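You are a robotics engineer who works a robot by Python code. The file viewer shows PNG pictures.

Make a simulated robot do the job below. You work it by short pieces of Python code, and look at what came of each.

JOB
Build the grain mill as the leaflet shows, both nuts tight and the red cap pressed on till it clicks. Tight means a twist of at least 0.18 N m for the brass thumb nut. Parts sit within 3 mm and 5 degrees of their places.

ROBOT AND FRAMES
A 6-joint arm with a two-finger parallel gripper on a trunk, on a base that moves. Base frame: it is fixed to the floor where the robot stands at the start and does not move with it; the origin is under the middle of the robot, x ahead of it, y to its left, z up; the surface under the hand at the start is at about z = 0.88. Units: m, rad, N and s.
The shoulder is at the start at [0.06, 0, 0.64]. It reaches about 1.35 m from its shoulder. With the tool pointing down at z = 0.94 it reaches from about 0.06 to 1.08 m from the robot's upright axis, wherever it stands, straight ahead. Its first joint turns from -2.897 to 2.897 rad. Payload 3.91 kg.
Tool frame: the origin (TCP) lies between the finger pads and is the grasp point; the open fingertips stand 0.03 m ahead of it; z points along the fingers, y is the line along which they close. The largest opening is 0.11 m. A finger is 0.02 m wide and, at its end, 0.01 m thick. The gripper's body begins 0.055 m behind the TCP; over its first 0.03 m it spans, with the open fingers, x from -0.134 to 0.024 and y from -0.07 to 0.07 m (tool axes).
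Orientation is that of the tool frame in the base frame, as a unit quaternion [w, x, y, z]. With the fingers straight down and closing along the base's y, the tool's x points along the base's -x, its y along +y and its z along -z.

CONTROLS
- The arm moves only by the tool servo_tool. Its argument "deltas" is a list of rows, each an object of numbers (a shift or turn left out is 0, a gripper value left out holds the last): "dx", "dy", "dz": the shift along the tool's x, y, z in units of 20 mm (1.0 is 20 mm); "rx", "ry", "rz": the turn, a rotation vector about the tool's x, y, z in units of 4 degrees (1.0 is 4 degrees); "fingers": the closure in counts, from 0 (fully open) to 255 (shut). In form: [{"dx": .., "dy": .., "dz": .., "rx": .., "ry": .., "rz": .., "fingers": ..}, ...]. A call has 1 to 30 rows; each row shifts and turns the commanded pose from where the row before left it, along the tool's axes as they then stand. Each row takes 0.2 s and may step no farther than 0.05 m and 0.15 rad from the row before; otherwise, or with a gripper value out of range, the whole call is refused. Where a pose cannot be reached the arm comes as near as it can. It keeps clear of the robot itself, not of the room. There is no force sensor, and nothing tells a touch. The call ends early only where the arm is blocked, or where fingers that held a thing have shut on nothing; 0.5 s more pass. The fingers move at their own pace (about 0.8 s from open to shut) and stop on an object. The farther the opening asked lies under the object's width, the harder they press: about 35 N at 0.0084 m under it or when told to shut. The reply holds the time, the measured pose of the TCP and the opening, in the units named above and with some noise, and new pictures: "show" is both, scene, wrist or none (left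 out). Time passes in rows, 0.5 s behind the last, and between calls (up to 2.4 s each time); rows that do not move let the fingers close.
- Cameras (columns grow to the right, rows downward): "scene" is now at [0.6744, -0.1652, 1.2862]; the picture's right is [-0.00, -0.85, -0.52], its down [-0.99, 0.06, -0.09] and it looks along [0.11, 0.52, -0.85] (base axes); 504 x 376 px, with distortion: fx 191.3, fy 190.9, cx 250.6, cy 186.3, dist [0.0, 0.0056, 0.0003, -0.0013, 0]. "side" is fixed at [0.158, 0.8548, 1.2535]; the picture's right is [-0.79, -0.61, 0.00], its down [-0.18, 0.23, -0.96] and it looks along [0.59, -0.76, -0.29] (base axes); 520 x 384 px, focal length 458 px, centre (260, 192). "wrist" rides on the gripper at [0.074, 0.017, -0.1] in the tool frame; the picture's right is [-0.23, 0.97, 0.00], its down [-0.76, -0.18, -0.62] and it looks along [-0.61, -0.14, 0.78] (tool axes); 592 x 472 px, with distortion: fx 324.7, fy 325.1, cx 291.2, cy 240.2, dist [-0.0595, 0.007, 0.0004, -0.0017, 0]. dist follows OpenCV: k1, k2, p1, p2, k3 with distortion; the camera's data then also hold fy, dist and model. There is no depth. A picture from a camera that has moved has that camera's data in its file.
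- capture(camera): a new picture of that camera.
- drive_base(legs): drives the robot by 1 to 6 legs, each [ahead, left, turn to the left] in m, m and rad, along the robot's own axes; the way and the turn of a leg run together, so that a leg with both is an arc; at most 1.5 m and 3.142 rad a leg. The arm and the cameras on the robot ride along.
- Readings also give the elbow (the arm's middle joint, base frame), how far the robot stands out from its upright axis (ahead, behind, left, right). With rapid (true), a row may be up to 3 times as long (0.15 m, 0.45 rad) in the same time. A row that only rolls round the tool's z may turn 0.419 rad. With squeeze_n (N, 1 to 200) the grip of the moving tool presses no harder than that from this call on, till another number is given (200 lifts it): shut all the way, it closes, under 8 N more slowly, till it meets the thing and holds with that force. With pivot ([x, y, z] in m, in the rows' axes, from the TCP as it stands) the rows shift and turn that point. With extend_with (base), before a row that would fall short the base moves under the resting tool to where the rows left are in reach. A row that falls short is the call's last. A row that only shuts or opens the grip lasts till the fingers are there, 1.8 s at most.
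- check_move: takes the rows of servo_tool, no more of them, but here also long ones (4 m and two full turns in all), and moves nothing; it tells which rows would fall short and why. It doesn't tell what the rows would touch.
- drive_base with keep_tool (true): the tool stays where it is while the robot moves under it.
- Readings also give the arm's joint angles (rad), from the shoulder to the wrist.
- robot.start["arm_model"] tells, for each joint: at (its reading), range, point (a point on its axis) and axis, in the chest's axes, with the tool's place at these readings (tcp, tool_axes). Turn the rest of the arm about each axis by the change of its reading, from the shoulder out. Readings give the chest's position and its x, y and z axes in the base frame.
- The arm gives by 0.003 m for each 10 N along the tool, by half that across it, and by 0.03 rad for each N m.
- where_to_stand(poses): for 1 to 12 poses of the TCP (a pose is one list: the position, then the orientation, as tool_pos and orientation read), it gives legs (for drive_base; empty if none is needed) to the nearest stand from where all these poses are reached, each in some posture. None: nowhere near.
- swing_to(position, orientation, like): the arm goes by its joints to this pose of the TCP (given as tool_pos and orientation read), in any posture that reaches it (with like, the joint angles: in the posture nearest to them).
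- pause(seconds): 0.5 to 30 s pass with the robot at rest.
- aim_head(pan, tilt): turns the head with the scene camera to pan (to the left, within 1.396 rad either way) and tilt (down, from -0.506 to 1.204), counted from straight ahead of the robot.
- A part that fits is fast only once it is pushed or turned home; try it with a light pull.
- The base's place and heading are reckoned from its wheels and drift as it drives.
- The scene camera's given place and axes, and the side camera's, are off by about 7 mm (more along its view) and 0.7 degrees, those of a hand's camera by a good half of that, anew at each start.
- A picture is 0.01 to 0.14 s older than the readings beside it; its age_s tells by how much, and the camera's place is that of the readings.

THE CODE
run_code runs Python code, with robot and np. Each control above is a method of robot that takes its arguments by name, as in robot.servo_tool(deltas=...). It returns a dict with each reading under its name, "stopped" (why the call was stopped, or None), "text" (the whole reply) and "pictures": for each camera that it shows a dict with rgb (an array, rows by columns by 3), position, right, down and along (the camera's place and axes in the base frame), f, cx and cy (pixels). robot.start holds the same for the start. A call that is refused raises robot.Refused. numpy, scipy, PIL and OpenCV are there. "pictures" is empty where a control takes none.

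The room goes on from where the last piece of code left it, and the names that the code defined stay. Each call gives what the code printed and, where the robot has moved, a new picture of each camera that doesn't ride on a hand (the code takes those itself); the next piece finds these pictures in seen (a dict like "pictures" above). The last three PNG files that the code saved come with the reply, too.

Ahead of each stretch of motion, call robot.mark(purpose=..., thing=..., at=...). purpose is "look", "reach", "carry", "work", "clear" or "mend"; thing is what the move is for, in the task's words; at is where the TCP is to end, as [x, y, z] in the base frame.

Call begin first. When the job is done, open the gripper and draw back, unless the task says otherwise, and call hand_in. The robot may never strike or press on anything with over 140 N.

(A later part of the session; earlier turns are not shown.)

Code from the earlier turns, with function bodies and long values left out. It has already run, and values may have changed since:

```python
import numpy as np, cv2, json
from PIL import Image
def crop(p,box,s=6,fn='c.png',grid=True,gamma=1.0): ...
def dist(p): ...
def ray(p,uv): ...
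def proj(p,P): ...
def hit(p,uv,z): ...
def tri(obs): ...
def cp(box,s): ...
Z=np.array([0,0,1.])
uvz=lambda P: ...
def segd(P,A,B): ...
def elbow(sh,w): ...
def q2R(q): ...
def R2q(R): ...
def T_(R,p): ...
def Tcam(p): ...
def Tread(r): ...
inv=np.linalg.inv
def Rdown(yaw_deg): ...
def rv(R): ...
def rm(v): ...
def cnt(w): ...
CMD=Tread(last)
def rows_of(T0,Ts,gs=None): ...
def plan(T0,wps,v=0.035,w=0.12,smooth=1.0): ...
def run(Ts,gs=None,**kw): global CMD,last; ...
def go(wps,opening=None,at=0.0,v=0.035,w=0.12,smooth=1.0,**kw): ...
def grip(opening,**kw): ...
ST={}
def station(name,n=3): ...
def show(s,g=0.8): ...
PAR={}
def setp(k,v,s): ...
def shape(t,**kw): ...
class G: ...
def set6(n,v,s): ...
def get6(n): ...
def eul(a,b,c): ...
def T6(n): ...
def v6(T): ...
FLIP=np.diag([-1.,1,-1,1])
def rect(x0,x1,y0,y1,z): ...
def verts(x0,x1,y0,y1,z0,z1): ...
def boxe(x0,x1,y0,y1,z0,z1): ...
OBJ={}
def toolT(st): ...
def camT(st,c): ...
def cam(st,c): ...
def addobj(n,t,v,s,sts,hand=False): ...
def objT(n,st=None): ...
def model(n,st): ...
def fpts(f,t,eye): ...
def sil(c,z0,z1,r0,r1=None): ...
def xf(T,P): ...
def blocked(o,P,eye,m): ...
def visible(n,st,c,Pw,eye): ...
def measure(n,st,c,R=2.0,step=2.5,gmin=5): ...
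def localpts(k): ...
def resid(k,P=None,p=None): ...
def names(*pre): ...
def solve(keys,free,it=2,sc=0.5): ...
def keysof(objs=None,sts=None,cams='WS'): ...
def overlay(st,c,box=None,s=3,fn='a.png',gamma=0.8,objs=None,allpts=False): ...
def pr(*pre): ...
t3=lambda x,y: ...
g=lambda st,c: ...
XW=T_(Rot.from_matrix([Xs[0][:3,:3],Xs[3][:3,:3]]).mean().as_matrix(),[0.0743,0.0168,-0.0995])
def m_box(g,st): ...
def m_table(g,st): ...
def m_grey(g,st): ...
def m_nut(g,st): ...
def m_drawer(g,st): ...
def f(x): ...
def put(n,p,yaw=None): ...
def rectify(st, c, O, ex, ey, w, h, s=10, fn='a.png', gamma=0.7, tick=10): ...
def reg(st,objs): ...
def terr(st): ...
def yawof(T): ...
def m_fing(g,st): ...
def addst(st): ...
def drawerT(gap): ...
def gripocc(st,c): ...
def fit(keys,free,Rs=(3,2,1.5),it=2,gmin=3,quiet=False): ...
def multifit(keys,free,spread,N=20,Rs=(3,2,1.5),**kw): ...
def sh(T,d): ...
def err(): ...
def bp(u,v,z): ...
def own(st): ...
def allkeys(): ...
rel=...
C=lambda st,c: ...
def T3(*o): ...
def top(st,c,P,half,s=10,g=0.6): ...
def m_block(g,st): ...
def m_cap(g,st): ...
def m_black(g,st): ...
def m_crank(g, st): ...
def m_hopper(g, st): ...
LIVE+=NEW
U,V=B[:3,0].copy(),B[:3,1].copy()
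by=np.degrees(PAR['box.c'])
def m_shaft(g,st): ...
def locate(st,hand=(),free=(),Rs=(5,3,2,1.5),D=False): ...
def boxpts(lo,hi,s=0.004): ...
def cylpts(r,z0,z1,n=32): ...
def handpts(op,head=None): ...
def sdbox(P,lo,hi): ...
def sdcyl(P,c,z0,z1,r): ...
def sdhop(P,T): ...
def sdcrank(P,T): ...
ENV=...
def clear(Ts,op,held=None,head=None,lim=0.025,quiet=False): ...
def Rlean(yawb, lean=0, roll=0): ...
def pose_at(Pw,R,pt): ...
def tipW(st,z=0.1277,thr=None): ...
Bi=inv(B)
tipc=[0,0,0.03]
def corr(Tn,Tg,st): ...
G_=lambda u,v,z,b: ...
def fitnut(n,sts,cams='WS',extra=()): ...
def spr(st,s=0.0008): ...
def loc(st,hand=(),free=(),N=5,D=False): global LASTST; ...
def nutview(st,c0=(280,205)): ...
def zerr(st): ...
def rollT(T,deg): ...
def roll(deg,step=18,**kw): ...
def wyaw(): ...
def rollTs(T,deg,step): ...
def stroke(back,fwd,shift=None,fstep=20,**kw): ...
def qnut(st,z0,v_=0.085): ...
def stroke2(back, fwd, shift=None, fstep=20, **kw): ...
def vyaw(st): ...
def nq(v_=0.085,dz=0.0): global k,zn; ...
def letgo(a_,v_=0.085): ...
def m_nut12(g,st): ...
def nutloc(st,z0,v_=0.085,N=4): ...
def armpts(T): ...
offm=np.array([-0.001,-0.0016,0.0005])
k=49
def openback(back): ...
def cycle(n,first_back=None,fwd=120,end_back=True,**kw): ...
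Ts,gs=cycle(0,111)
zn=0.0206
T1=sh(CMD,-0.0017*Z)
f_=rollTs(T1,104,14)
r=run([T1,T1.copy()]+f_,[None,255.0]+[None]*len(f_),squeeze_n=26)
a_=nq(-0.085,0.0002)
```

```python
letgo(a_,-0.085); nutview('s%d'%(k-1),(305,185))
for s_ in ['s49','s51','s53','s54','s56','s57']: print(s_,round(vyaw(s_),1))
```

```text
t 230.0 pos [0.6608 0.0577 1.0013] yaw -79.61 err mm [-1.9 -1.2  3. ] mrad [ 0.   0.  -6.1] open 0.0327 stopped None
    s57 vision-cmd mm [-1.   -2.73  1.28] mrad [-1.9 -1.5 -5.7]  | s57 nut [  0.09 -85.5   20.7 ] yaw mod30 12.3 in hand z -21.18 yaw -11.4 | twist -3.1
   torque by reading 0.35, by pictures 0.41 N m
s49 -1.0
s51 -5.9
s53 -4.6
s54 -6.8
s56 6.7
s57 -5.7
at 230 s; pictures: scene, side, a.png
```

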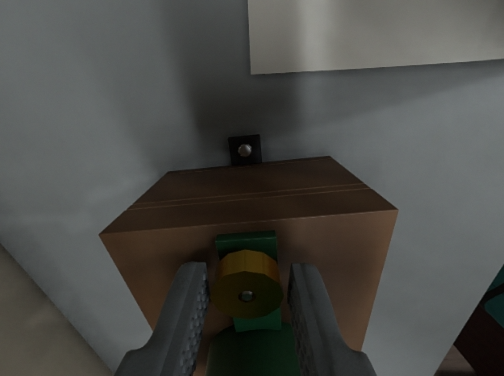

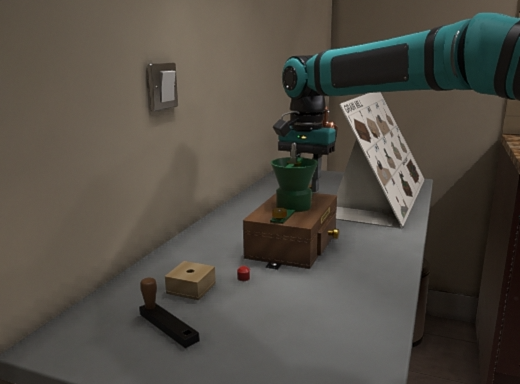

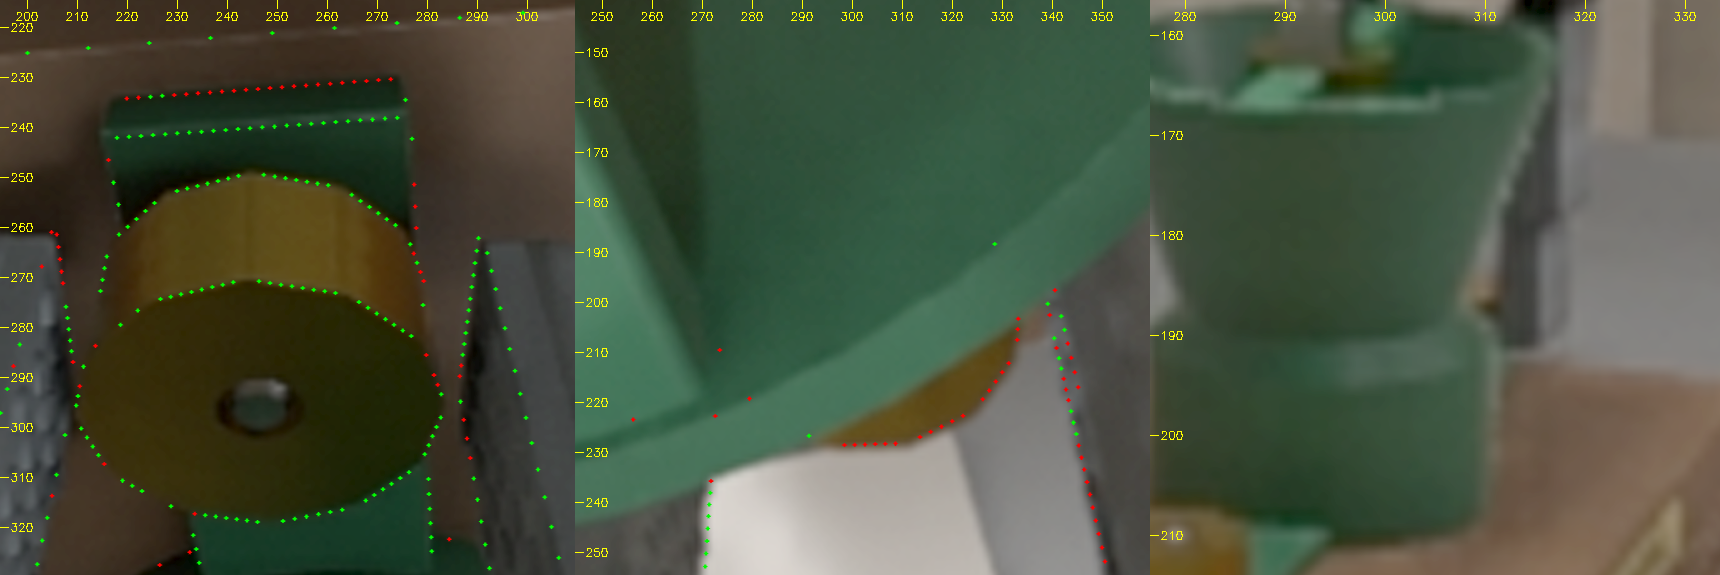

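```python
print(OBJ['nutL'],{k_:PAR[k_] for k_ in names('nutL')})
Tc=T6('crank'); rel(Tc); rel(T6('shaft2'))
print({k_:round(float(v_),5) for k_,v_ in PAR.items() if k_.startswith(('crank','shaft:','cap'))})
Tcg=T_(rm([0,0,np.radians(by-90)]),bp(0.0005,0,0.1153))
for gx in (0.03,0.04):
  for yw in (-24.25,155.75):
    Tp=pose_at(xf(Tc,np.array([gx,0,-0.009])),Rlean(yw),tipc); print('gx',gx,'yaw',yw); _=clear(Tp,0.036)
    Tg=Tcg@inv(Tc)@Tp; _=clear([Tg,sh(Tg,0.02*Z),sh(Tg,0.04*Z)],0.034,lim=0.035)
```

```text
{'t': 'nut12', 'sts': {'s49', 's54', 's53', 's50', 's52', 's46', 's56', 's47', 's51', 's57', 's48', 's55'}, 'hand': False} {'nutL.x': 0.6130291369468903, 'nutL.y': 0.21981581601090855, 'nutL.z': 0.9780077223702734, 'nutL.a': 0.0, 'nutL.b': 0.0, 'nutL.c': 0.6554493145234177}
rel mm [ 32.22 369.47 -64.05] deg [  0.     0.   -24.26]
rel mm [  0.51  -0.15 102.35] deg [0.01 0.01 0.07]
{'cap:r': 0.00695, 'cap:R': 0.01092, 'cap:h1': 0.00401, 'cap:h': 0.02008, 'shaft:a': 0.00582, 'shaft:b': 0.00448, 'shaft:L': 0.08726, 'shaft:L2': 0.12088, 'shaft:h1': 0.01281, 'shaft:h2': 0.02539, 'shaft:r': 0.00399, 'shaft:R': 0.00588, 'crank:e': 0.01202, 'crank:L': 0.10474, 'crank:w': 0.01203, 'crank:h': 0.01327, 'crank:a': 0.0052, 'crank:k': 0.0919, 'crank:r0': 0.00707, 'crank:r1': 0.01134, 'cap.x': 0.61796, 'cap.y': 0.31775, 'cap.z': 0.90002, 'cap.a': 0.0, 'cap.b': 0.0, 'cap.c': 0.0, 'crank.x': 0.56188, 'crank.y': 0.5014, 'crank.z': 0.89369, 'crank.a': 0.0, 'crank.b': 0.0, 'crank.c': -0.13118, 'shaft:rt': 0.00306}
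gx 0.03 yaw -24.25
fing-table 4.5@0; fing-crank 6.0@0; head-crank 13.4@0 of 1
fing-hopper 15.3@0; fing-shaft 18.0@0 of 3
gx 0.03 yaw 155.75
fing-table 4.5@0; fing-crank 6.0@0 of 1
fing-hopper 15.3@0; fing-shaft 18.0@0 of 3
gx 0.04 yaw -24.25
fing-table 4.5@0; fing-crank 6.0@0; head-crank 20.7@0 of 1
fing-hopper 15.3@0; fing-shaft 26.5@0; head-leaf 27.7@0 of 3
gx 0.04 yaw 155.75
fing-table 4.5@0; fing-crank 6.0@0 of 1
fing-hopper 15.3@0; fing-shaft 26.5@0 of 3
at 230 s; pictures: none, as the robot has not moved
```

```python
addobj('nutR','nut12',[*bp(0.0,-0.085,0.0203),0,0,np.radians(by+12.3)],[0.0002,0.0002,0.0005,0,0,0.02],[])
ENV['nutR']=lambda P:sdcyl(P,np.array([0,-0.085]),0,0.0203,0.014); LIVE.append('nutR')
gx=0.040
Tp=pose_at(xf(Tc,np.array([gx,0,-0.010])),Rlean(-24.26),tipc)
w1=sh(rollT(CMD,-6),0.018*Z)
w2=sh(rollT(CMD,-36),0.075*Z+0.006*U)
w3=pose_at(bp(0.045,-0.070,0.145),Rlean(-50),tipc)
w4=pose_at(bp(0.06,0.06,0.150),Rlean(-40),tipc)
w5=sh(Tp,0.10*Z-0.02*V)
w6=sh(Tp,0.035*Z)
wps=[w1,w2,w3,w4,w5,w6]; vs=[0.02,0.03,0.04,0.045,0.045,0.03]
path=plan(CMD,wps,vs)
res=clear([sh(T,offm) for T in path],0.0327,lim=0.03)
ok=min(d for kk,(d,i) in res.items() if kk!=('fing','nutR'))>0.005
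print(ok)
if ok:
    robot.mark(purpose="clear",thing="second brass thumb nut",at=w3[:3,3].tolist())
    robot.mark(purpose="reach",thing="crank",at=Tp[:3,3].tolist())
    go(wps,opening=0.038,at=0.5,v=vs)
    st='s58'; s=loc(st); k=59
    overlay(st,'S',(0,0,504,376),2,'a.png',0.7); overlay(st,'W',(0,0,592,472),2,'b.png',0.6)
```

```text
fing-nutR 2.3@0; fing-hopper 12.6@0; fing-studs 13.3@0; wcam-shaft 14.5@0; fing-box 16.5@0; body-hopper 17.9@0; head-leaf 21.1@1; fing-crank 25.6@20 of 21
True
t 235.5 pos [0.6032 0.4941 0.9488] yaw -7.91 err mm [ 1.7 -2.1  0.1] mrad [-2.   0.1 -6.8] open 0.0374 stopped None
s58 W->S [0.0152 0.0658 0.1413] [ 0.0378 -1.5529  2.4657]
scores [545.4 545.3 545.2 545.  543.8]
n 753 med|r| 0.182 score 544.7
s58 vision-cmd mm [-0.5  -1.79  0.46] mrad [-2.3  0.4 -5.9] | read-cmd [ 1.7 -2.1  0.1]
at 235 s; pictures: scene, side, a.png, b.png
```

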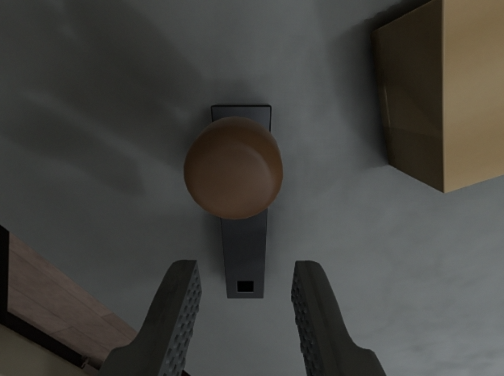

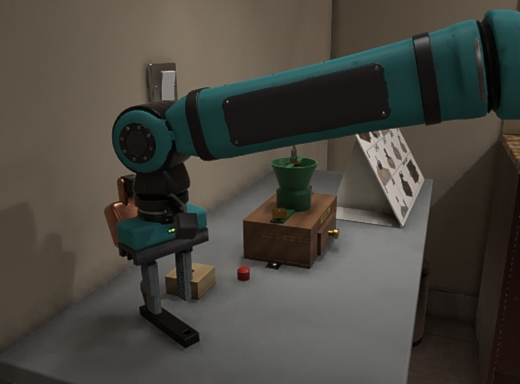

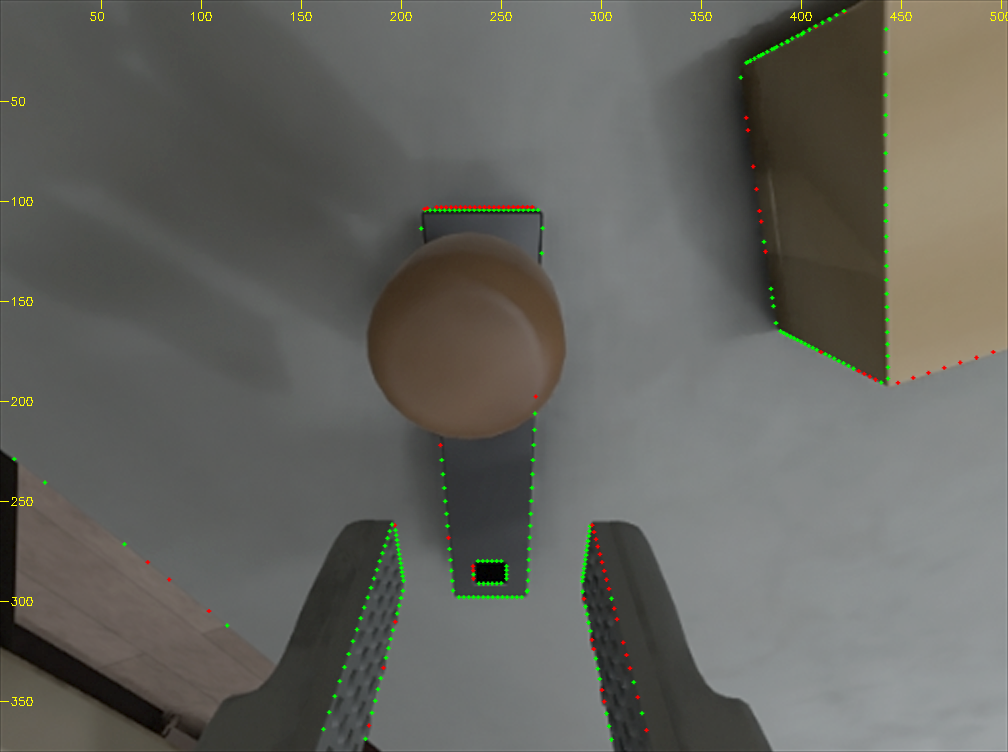

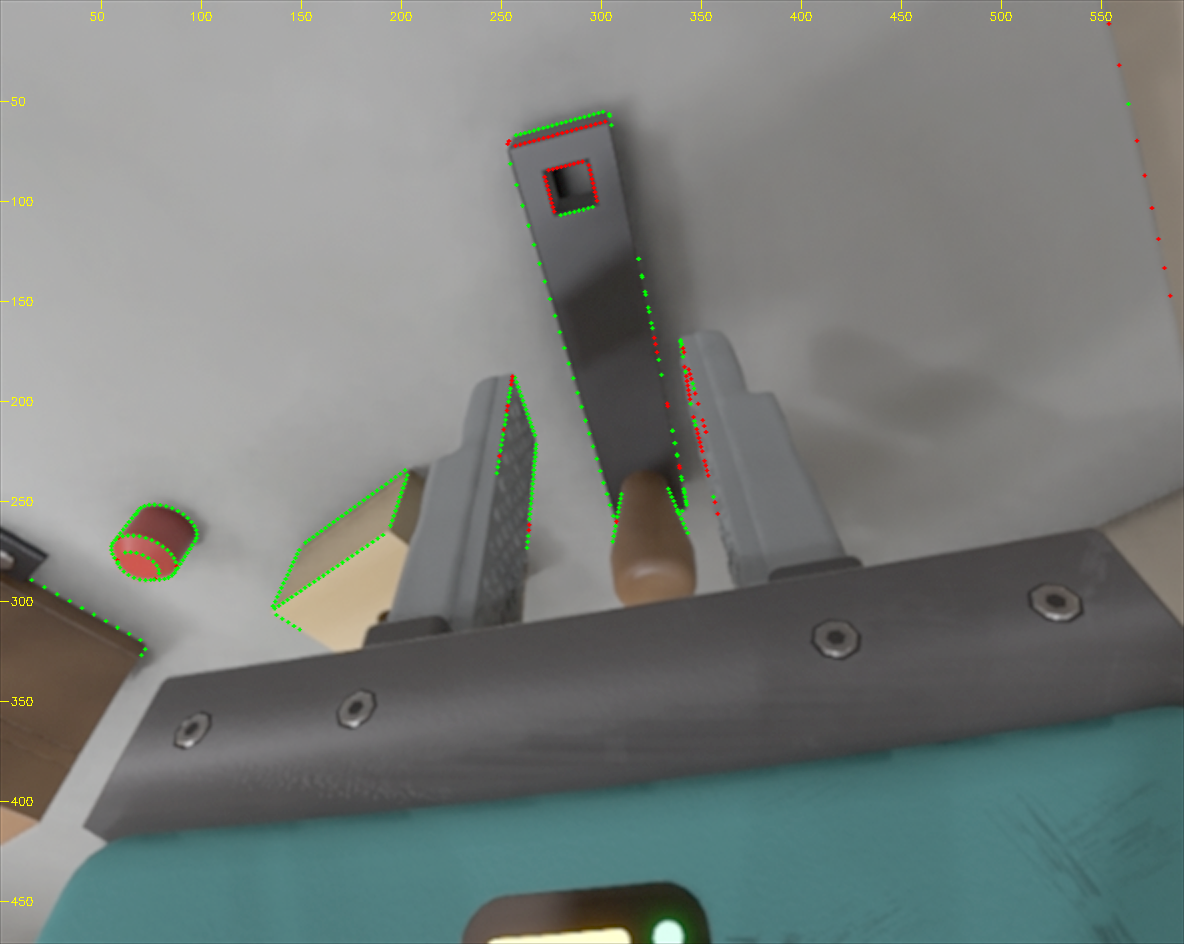

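```python
addobj('crankp','crank',list(v6(T6('crank'))),[0.001,0.001,0.0005,0,0,0.01],['s58'])
fit(keysof(['crankp'],['s58'],'WS'),names('crankp')+['crank:a','crank:e','crank:w','crank:L'],Rs=(2,1.5,1.0),it=3)
print({k_:round(float(v_),5) for k_,v_ in PAR.items() if k_.startswith('crank:')}); rel(T6('crankp'))
print(np.round(v6(FLIP@inv(toolT('s58'))@T6('crankp')),4))
def mark(st,c,box,s,P,gamma=0.7):
    im=np.array(crop(ST[st][c],box,s,None,gamma=gamma)).copy()
    for u_,v_ in proj(C(st,c),P): cv2.circle(im,(int(round((u_-box[0]+0.5)*s)),int(round((v_-box[1]+0.5)*s))),1,(0,255,0),-1)
    return im
ring=lambda r,z,n=32,c=(0,0):np.c_[c[0]+r*np.cos(np.arange(n)*2*np.pi/n),c[1]+r*np.sin(np.arange(n)*2*np.pi/n),np.full(n,z)]
Pk=xf(T6('crankp'),np.vstack([ring(0.0112,0.033,c=(0.092,0)),ring(0.006,0.043,c=(0.092,0))]))
Image.fromarray(np.hstack([overlay('s58','W',(245,45,325,125),7,None,0.7),mark('s58','W',(285,225,365,305),7,Pk),mark('s58','S',(165,100,305,240),4,Pk)])).save('a.png')
import os; print([f for f in os.listdir('.') if f.endswith('png')][:40])
```

```text
n 22 med|r| 0.061 score 18.7
{'crank:e': 0.011, 'crank:L': 0.1, 'crank:w': 0.0105, 'crank:h': 0.01327, 'crank:a': 0.0046, 'crank:k': 0.0919, 'crank:r0': 0.00707, 'crank:r1': 0.01134}
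rel mm [ 32.2  369.45 -64.05] deg [  0.     0.   -24.27]
[-0.0398  0.0017 -0.0555  0.0023 -0.0001  0.0058]
['leaf.png', 'a.png', 'c.png', 'side0.png', 'wrist0.png', 'scene0.png', 'b.png']
at 235 s; pictures: a.png
```

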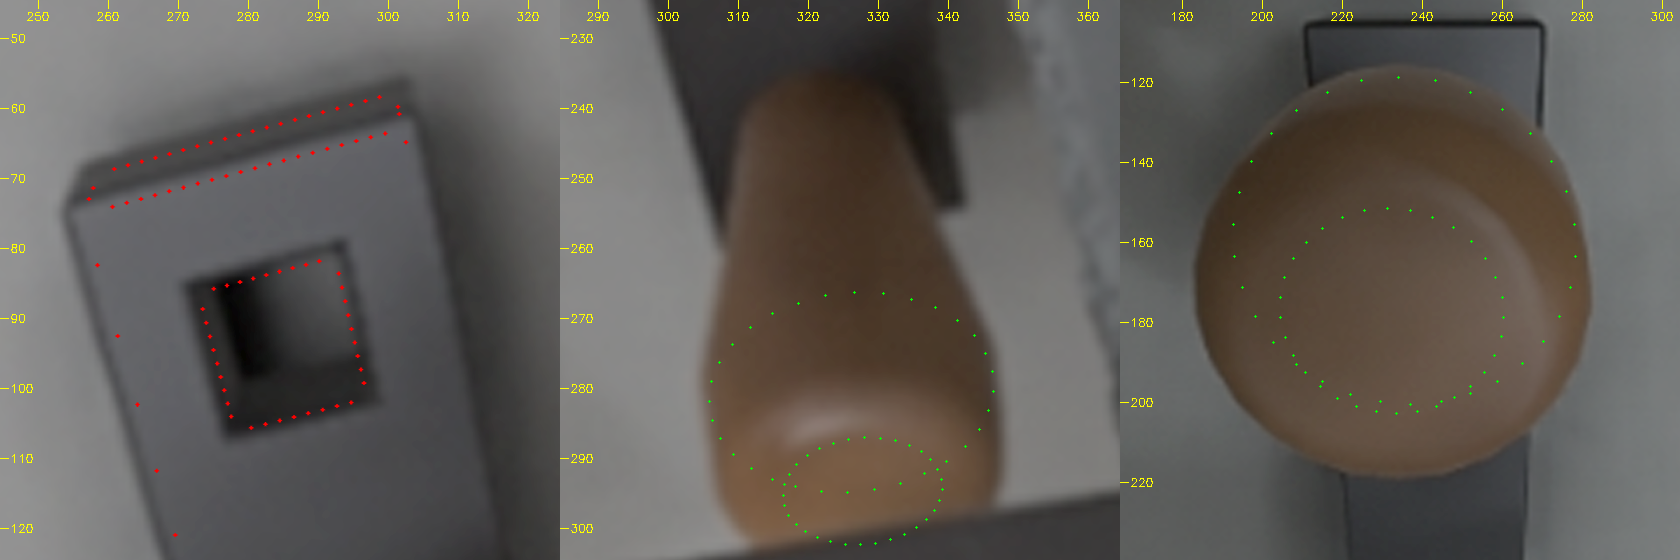

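```python
for k_,v_ in [('crank:e',0.01202),('crank:L',0.10474),('crank:w',0.01203),('crank:a',0.0054)]: setp(k_,v_,0.0004)
fit(keysof(['crankp'],['s58'],'WS'),names('crankp')+['crank:a','crank:e','crank:w','crank:L'],Rs=(2,1.5,1.0),it=3)
print({k_:round(float(v_),5) for k_,v_ in PAR.items() if k_.startswith('crank:')}); rel(T6('crankp'))
print(np.round(v6(FLIP@inv(toolT('s58'))@T6('crankp')),4))
Pk=xf(T6('crankp'),np.vstack([ring(0.0115,0.038,c=(0.0922,0)),ring(0.008,0.045,c=(0.0922,0))]))
Image.fromarray(np.hstack([overlay('s58','W',(245,45,325,125),7,None,0.7),mark('s58','W',(285,225,365,305),7,Pk),mark('s58','S',(165,100,305,240),4,Pk)])).save('a.png')
```

```text
n 22 med|r| 0.061 score 18.7
{'crank:e': 0.01202, 'crank:L': 0.10474, 'crank:w': 0.01203, 'crank:h': 0.01327, 'crank:a': 0.0054, 'crank:k': 0.0919, 'crank:r0': 0.00707, 'crank:r1': 0.01134}
rel mm [ 32.2  369.45 -64.05] deg [  0.     0.   -24.27]
[-0.0398  0.0017 -0.0555  0.0023 -0.0001  0.0058]
at 235 s; pictures: a.png
```

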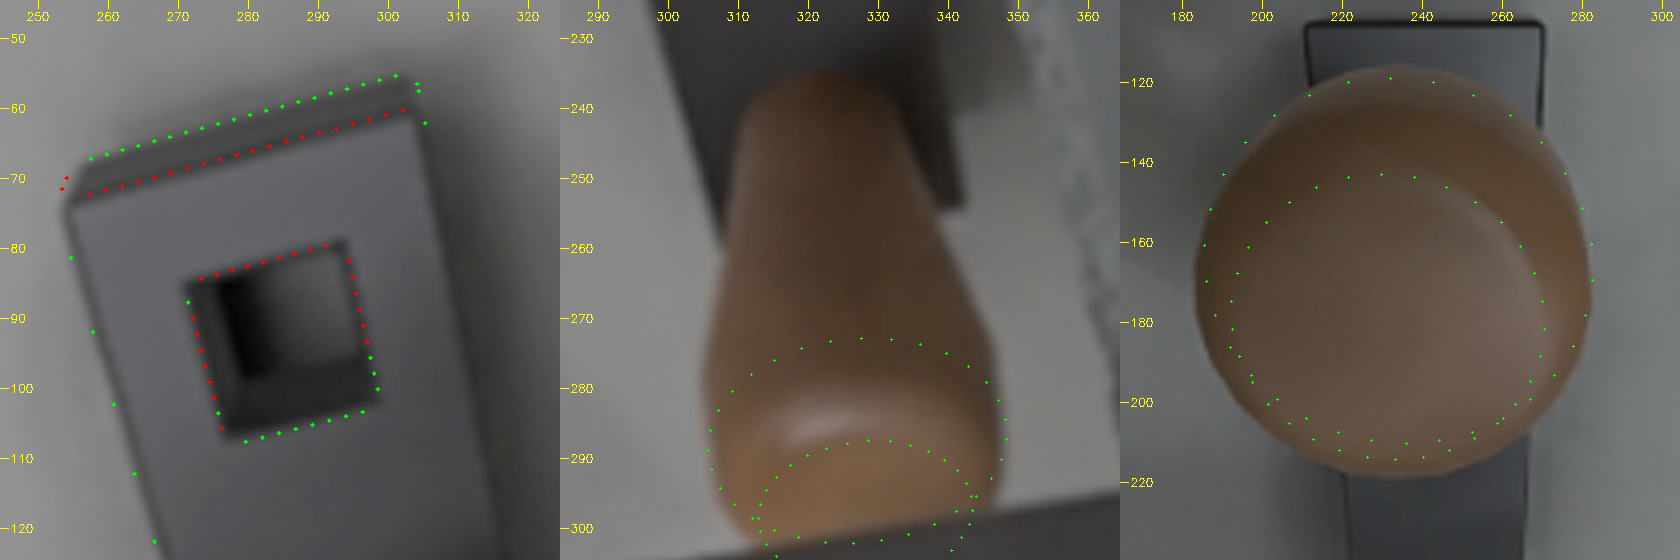

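```python
Image.open('leaf.png').save('b.png'); print(Image.open('leaf.png').size, os.getcwd())
```

```text
(1900, 1450) /workdir/runs/start0
at 235 s; pictures: b.png
```

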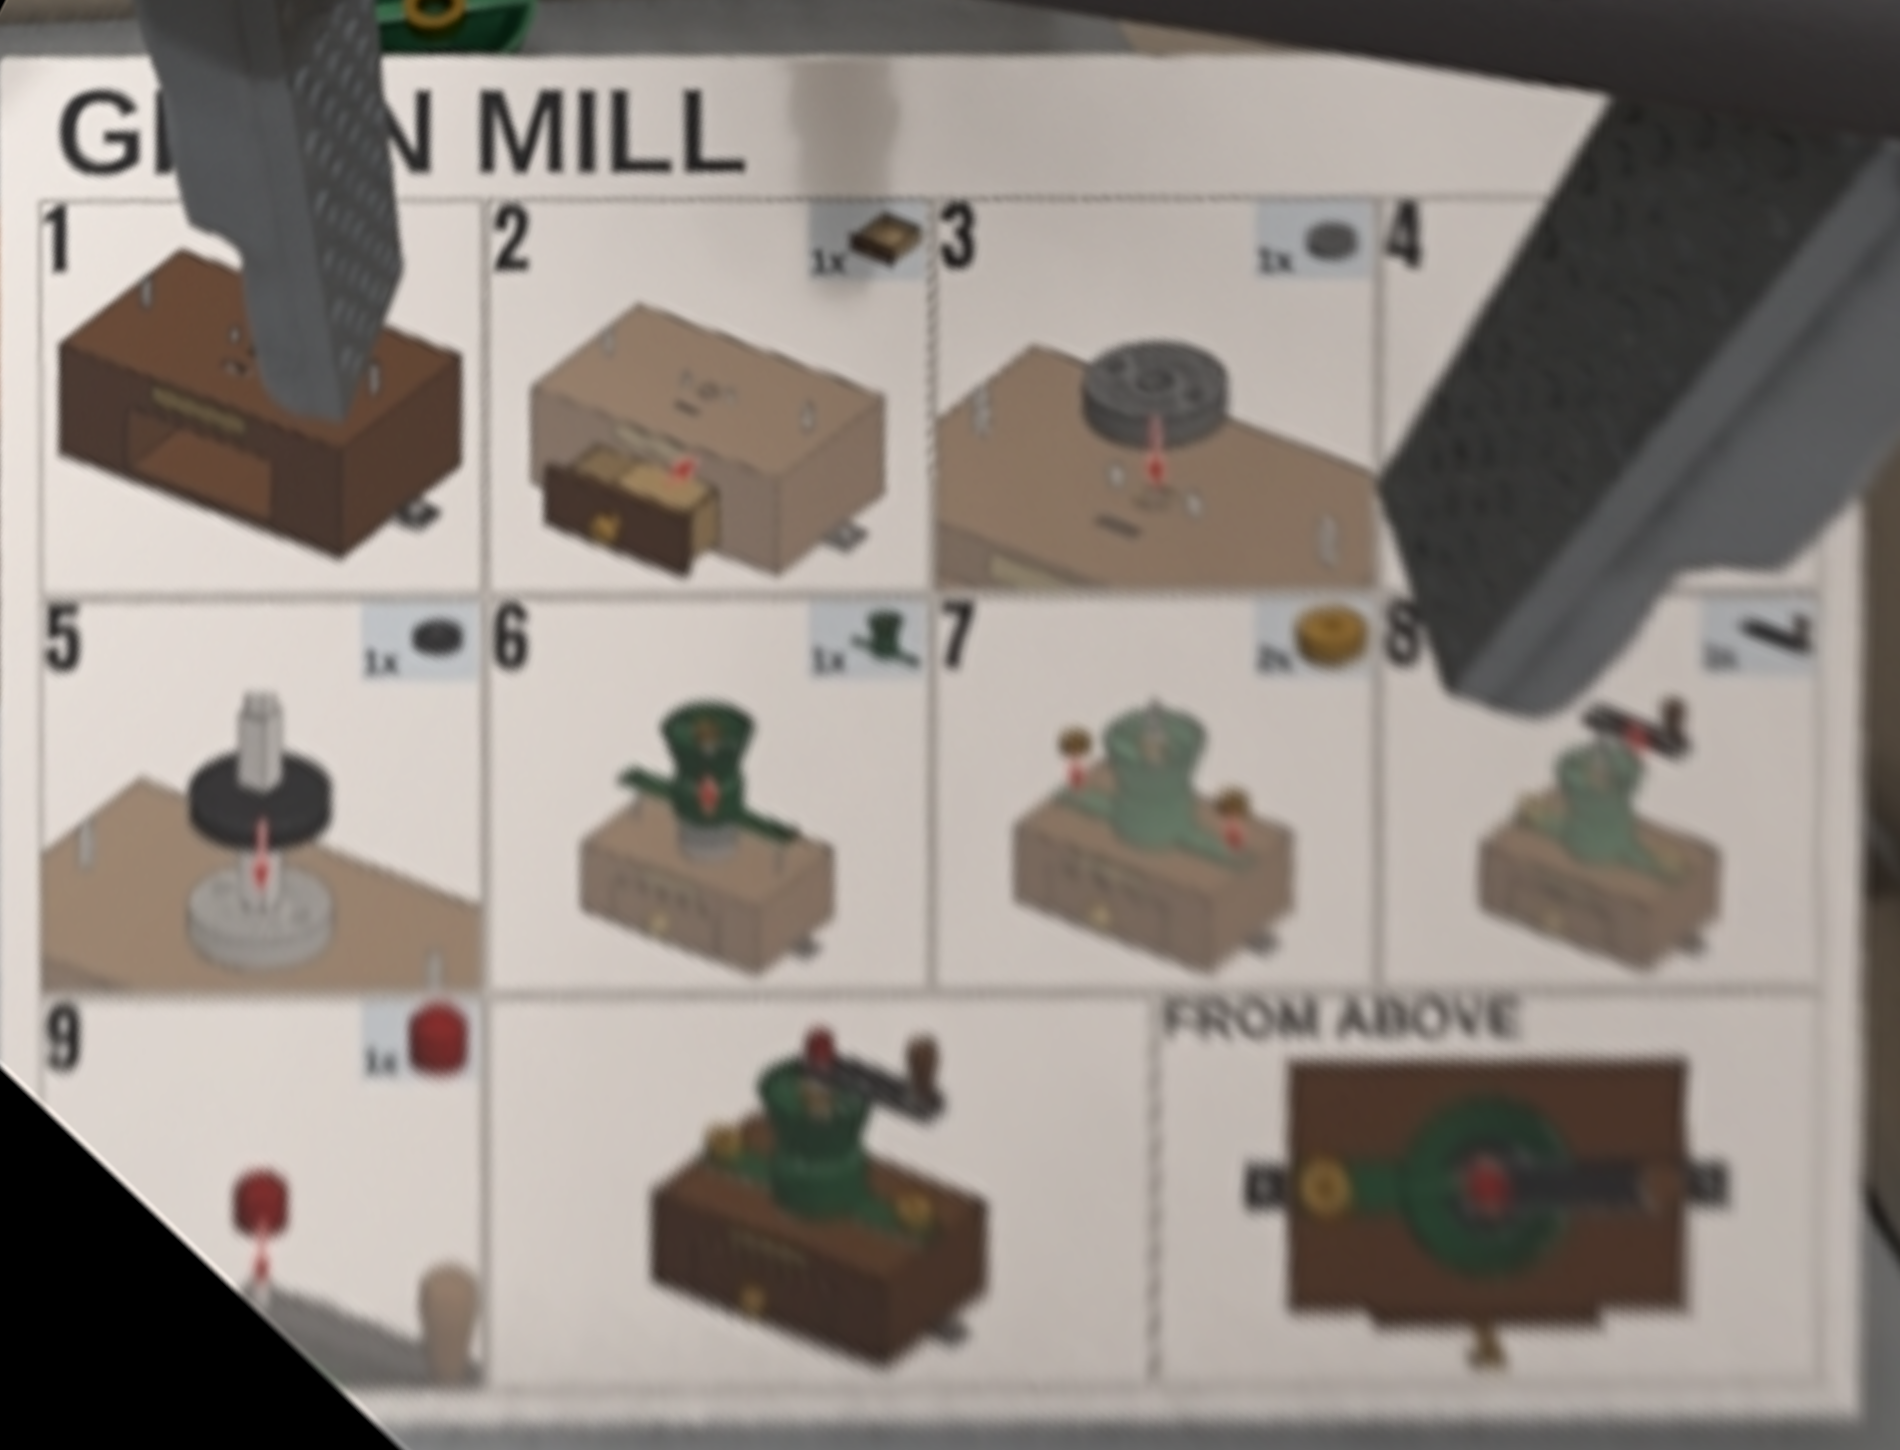

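```python
OBJ['crankp']['sts'].clear()
Tp=pose_at(xf(Tc,np.array([0.042,0,-0.0105])),Rlean(-24.26),tipc)
Tcmd=corr(toolT('s58'),Tp,'s58')
go([sh(Tcmd,0.018*Z),Tcmd],v=0.02)
grip(0.0,squeeze_n=200)
LIVE.remove('crank'); del ENV['crank']
st='s59'; s=station(st); reg(st,LIVE); k=60
addobj('crankH','crank',list(v6(FLIP@inv(Tp)@Tc)),[0.001,0.001,0.001,0.01,0.01,0.01],[st],hand=True)
for k_,v_ in [('crank:e',0.012),('crank:L',0.10474),('crank:w',0.012),('crank:a',0.0053)]: setp(k_,v_,0.0004)
fit(keysof(['crankH'],[st],'WS'),names('crankH')+['crank:a','crank:e','crank:w'],Rs=(4,2,1.5,1.0),it=3)
print({k_:round(float(v_),5) for k_,v_ in PAR.items() if k_.startswith(('crank:','crankH'))})
overlay(st,'S',(0,0,504,376),2,'a.png',0.7); overlay(st,'W',(200,0,400,320),4,'b.png',0.6);
```

```text
t 236.7 pos [0.6048 0.4951 0.9128] yaw -7.34 err mm [ 0.8 -2.6  0.1] mrad [-6.2  2.7 -2.7] open 0.0374 stopped None
t 237.2 pos [0.6046 0.4946 0.9131] yaw -7.45 err mm [ 0.6 -3.1  0.4] mrad [ 1.7  0.2 -4.7] open 0.0231 stopped None
s59 W->S [0.0147 0.0646 0.1401] [ 0.0364 -1.5505  2.4644]
n 161 med|r| 0.171 score 137.0
{'crank:e': 0.01123, 'crank:L': 0.10474, 'crank:w': 0.01177, 'crank:h': 0.01327, 'crank:a': 0.00544, 'crank:k': 0.0919, 'crank:r0': 0.00707, 'crank:r1': 0.01134, 'crankH.x': -0.04283, 'crankH.y': 0.00021, 'crankH.z': -0.01743, 'crankH.a': -0.00716, 'crankH.b': 0.02608, 'crankH.c': -0.00321}
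at 237 s; pictures: scene, side, a.png, b.png
```

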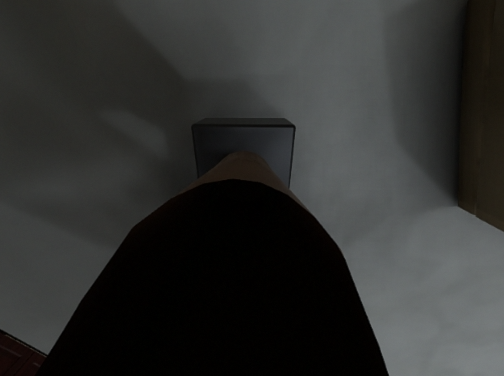

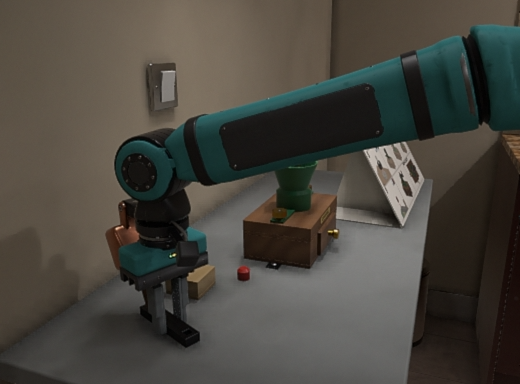

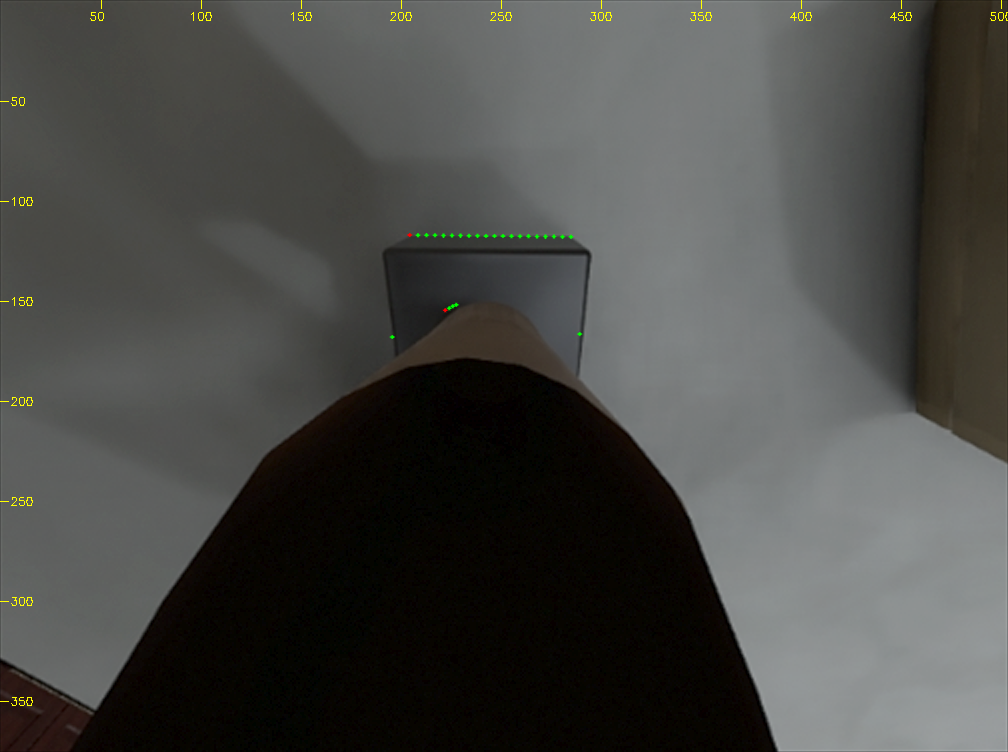

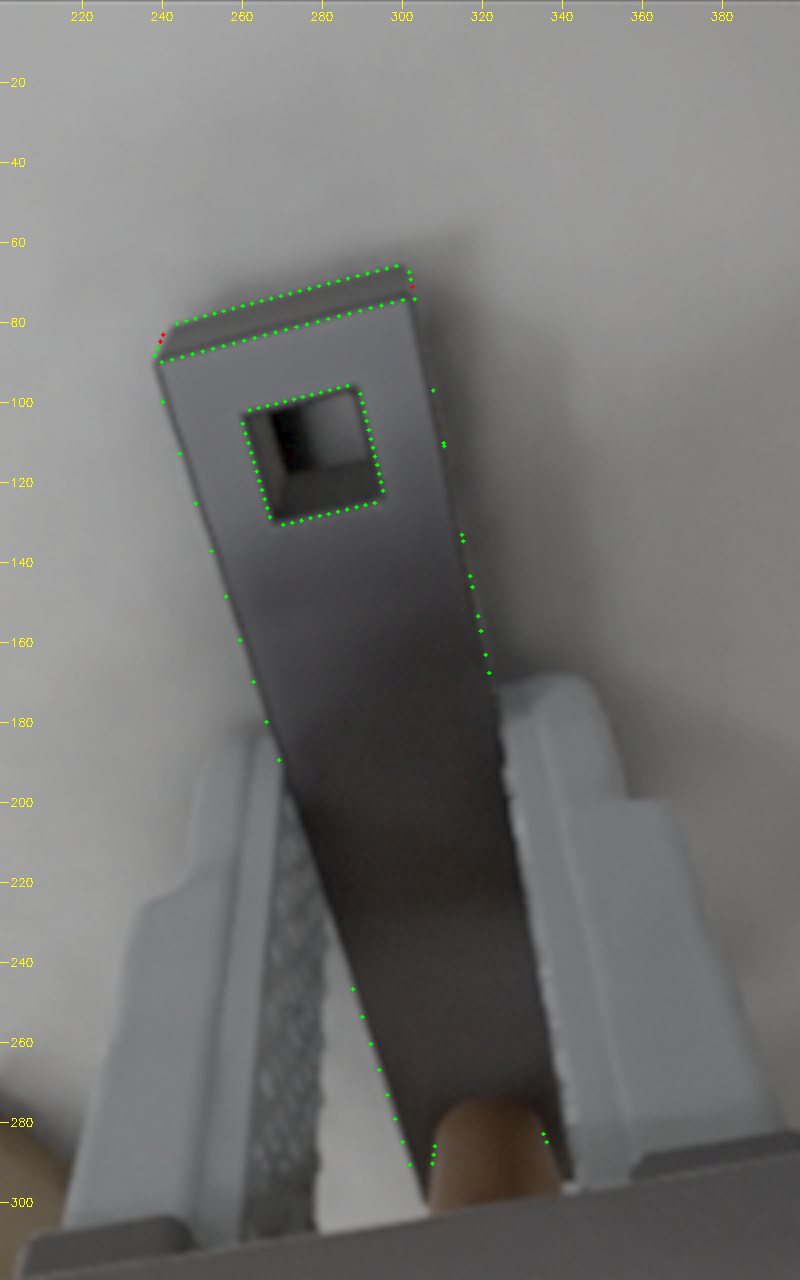

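```python
Tt58=toolT('s58'); Rr=lambda s_:(Tcam(ST[s_]['W'])@inv(XW))
Tt=Tt58@inv(Rr('s58'))@Rr('s59'); h0=v6(FLIP@inv(Tt)@Tc); print(np.round(h0,4))
for c_,v_,s_ in zip('xyzabc',h0,[0.0007,0.001,0.0001,0.0005,0.0005,0.01]): setp('crankH.'+c_,v_,s_)
for k_,v_ in [('crank:e',0.012),('crank:L',0.10474),('crank:w',0.012),('crank:a',0.0054),('crank:h',0.0133)]: setp(k_,v_,0.0004)
fit(keysof(['crankH'],['s59'],'W'),['crankH.x','crankH.y','crankH.c','crank:a','crank:e','crank:w','crank:h'],Rs=(3,2,1.5,1.0),it=3)
print({k_:round(float(v_),5) for k_,v_ in PAR.items() if k_.startswith(('crank:','crankH'))})
sq=lambda a,z,n=6:np.array([p for t in np.linspace(-a,a,n) for p in [(t,a,z),(t,-a,z),(a,t,z),(-a,t,z)]])
vert=lambda a,z0,z1,n=8:np.array([(sx*a,sy*a,z) for sx in (-1,1) for sy in (-1,1) for z in np.linspace(z0,z1,n)])
Ps=xf(T6('shaft2'),np.vstack([sq(0.00582,0),vert(0.00582,-0.03,0,12),sq(0.00448,0.0128),vert(0.00448,0,0.0128),ring(0.004,0.0244,16)]))
Image.fromarray(np.hstack([overlay('s59','W',(225,55,325,155),6,None,0.7),mark('s55','W',(492,200,592,300),6,Ps,0.6),mark('s52','W',(492,185,592,285),6,Ps,0.6)])).save('a.png')
Image.fromarray(np.hstack([mark('s49','W',(0,0,592,300),1,Ps,0.6),mark('s54','W',(0,0,592,300),1,Ps,0.6),mark('s57','W',(0,0,592,300),1,Ps,0.6)])).save('b.png')
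Image.fromarray(np.hstack([crop(ST[s_]['D'],(280,135,308,168),12,None,gamma=0.7) for s_ in ['s23','s46','s49','s57','s58']])).save('c.png')
```

```text
[-0.0436  0.0005 -0.0197 -0.0058 -0.0025  0.    ]
n 95 med|r| 0.086 score 69.9
{'crank:e': 0.01234, 'crank:L': 0.10474, 'crank:w': 0.01197, 'crank:h': 0.01323, 'crank:a': 0.00559, 'crank:k': 0.0919, 'crank:r0': 0.00707, 'crank:r1': 0.01134, 'crankH.x': -0.04404, 'crankH.y': -4e-05, 'crankH.z': -0.01966, 'crankH.a': -0.00577, 'crankH.b': -0.0025, 'crankH.c': 0.00111}
at 237 s; pictures: a.png, b.png, c.png
```

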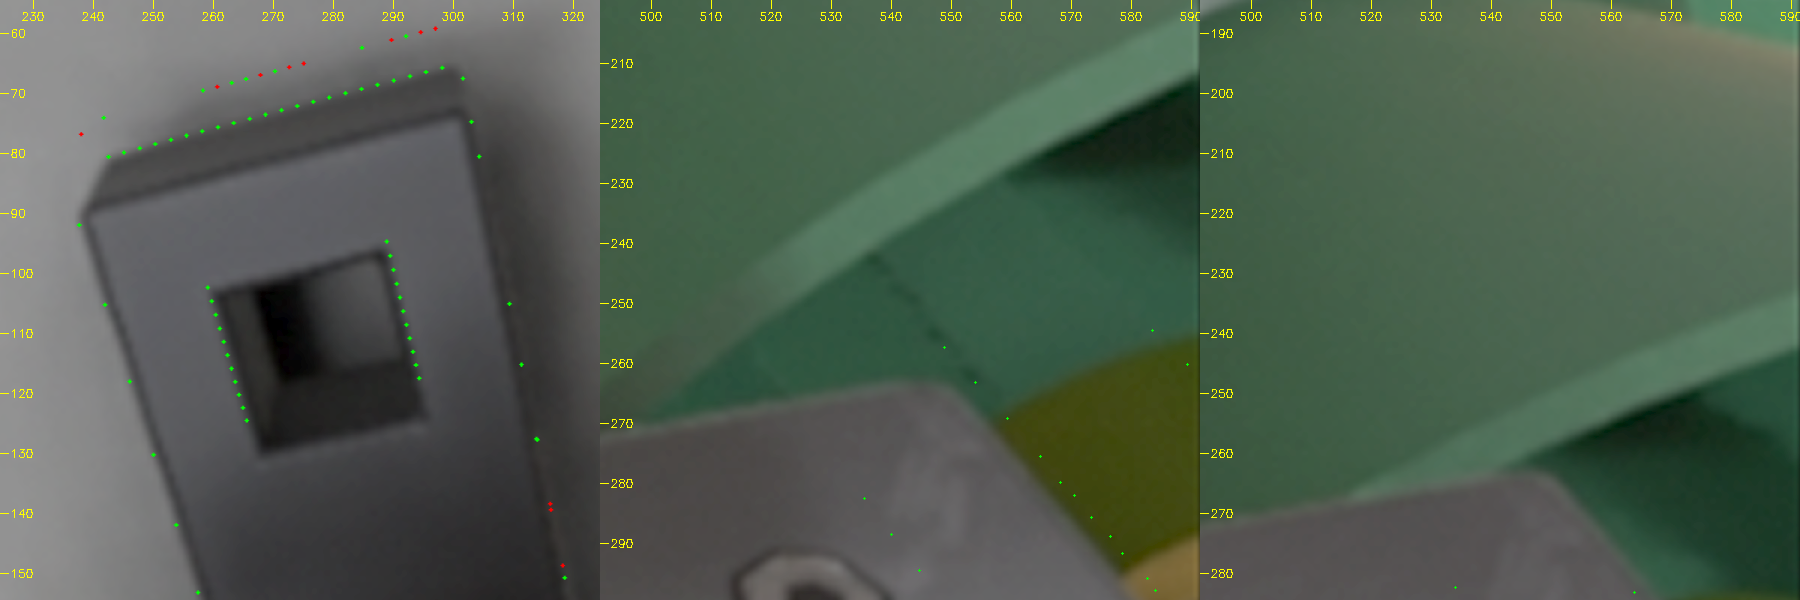

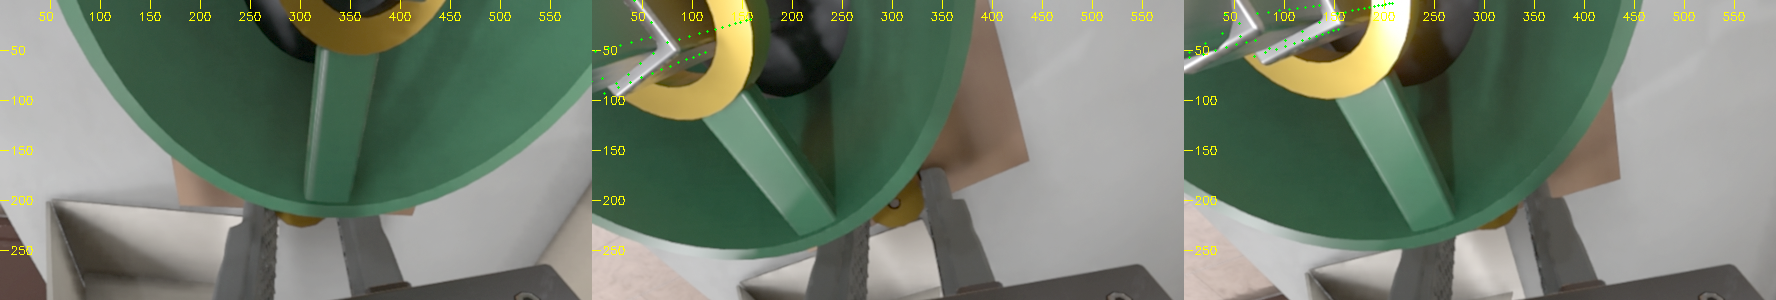

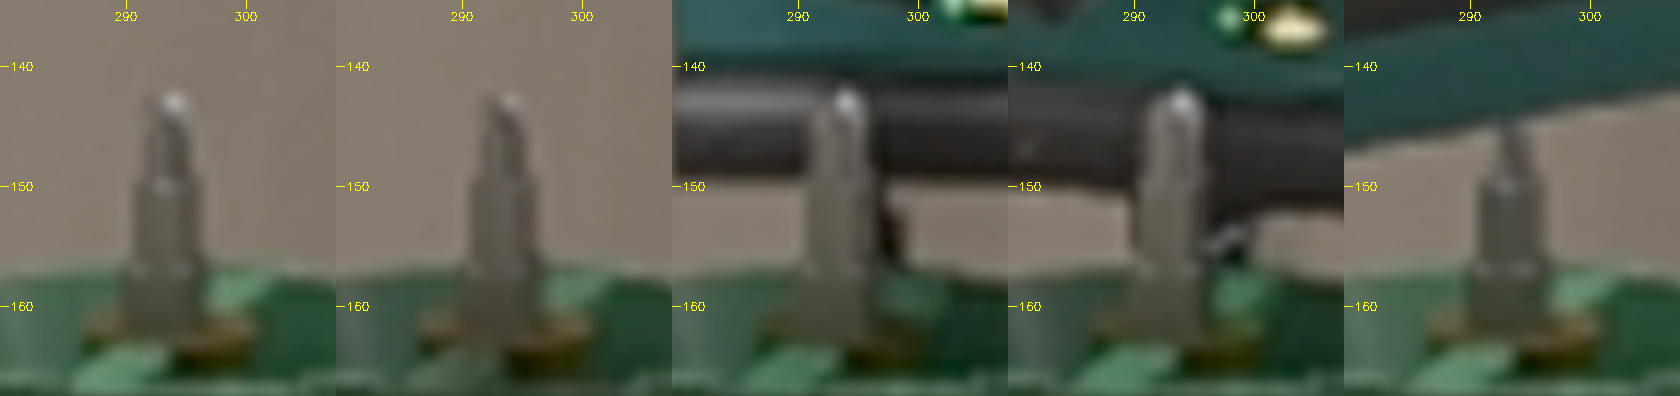

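```python
for c_,v_,s_ in zip('xyzabc',[-0.0418,0,-0.0195,0,0,0],[0.0007,0.001,0.0001,0.0005,0.0005,0.01]): setp('crankH.'+c_,v_,s_)
for k_,v_ in [('crank:e',0.0117),('crank:L',0.10474),('crank:w',0.012),('crank:a',0.0054),('crank:h',0.0133)]: setp(k_,v_,0.0004)
def inobj(st,c,n,uv,z=0):
    o,d=ray(C(st,c),uv); Ti=inv(objT(n,st)); o=xf(Ti,o); d=Ti[:3,:3]@d; return o+d*(z-o[2])/d[2]
print(np.round(1000*np.array([inobj('s59','W','crankH',p) for p in [(259.7,103.2),(289,96),(295.5,124),(267.7,130.3),(238.3,89.7),(301.8,73.5)]]),2))
fit(keysof(['crankH'],['s59'],'W'),['crankH.x','crankH.y','crankH.c','crank:a','crank:e','crank:w','crank:h'],Rs=(1.5,1.0),it=3)
print({k_:round(float(v_),5) for k_,v_ in PAR.items() if k_.startswith(('crank:','crankH'))})
Ph=xf(objT('crankH','s59'),np.vstack([sq(0.0055,0),sq(0.0055,-0.013)]))
Image.fromarray(np.hstack([overlay('s59','W',(225,55,325,155),6,None,0.7),mark('s59','W',(250,90,300,140),12,Ph,0.6),mark('s57','W',(0,0,200,200),3,Ps,0.8)])).save('a.png')
```

```text
[[ -5.73  -5.5    0.  ]
 [ -5.66   5.47   0.  ]
 [  4.81   5.44   0.  ]
 [  4.67  -5.44   0.  ]
 [-12.06 -11.54   0.  ]
 [-11.95  11.58   0.  ]]
n 124 med|r| 0.177 score 95.9
{'crank:e': 0.01135, 'crank:L': 0.10474, 'crank:w': 0.01195, 'crank:h': 0.0138, 'crank:a': 0.00551, 'crank:k': 0.0919, 'crank:r0': 0.00707, 'crank:r1': 0.01134, 'crankH.x': -0.04221, 'crankH.y': -3e-05, 'crankH.z': -0.0195, 'crankH.a': 0.0, 'crankH.b': 0.0, 'crankH.c': 0.00022}
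at 237 s; pictures: a.png
```

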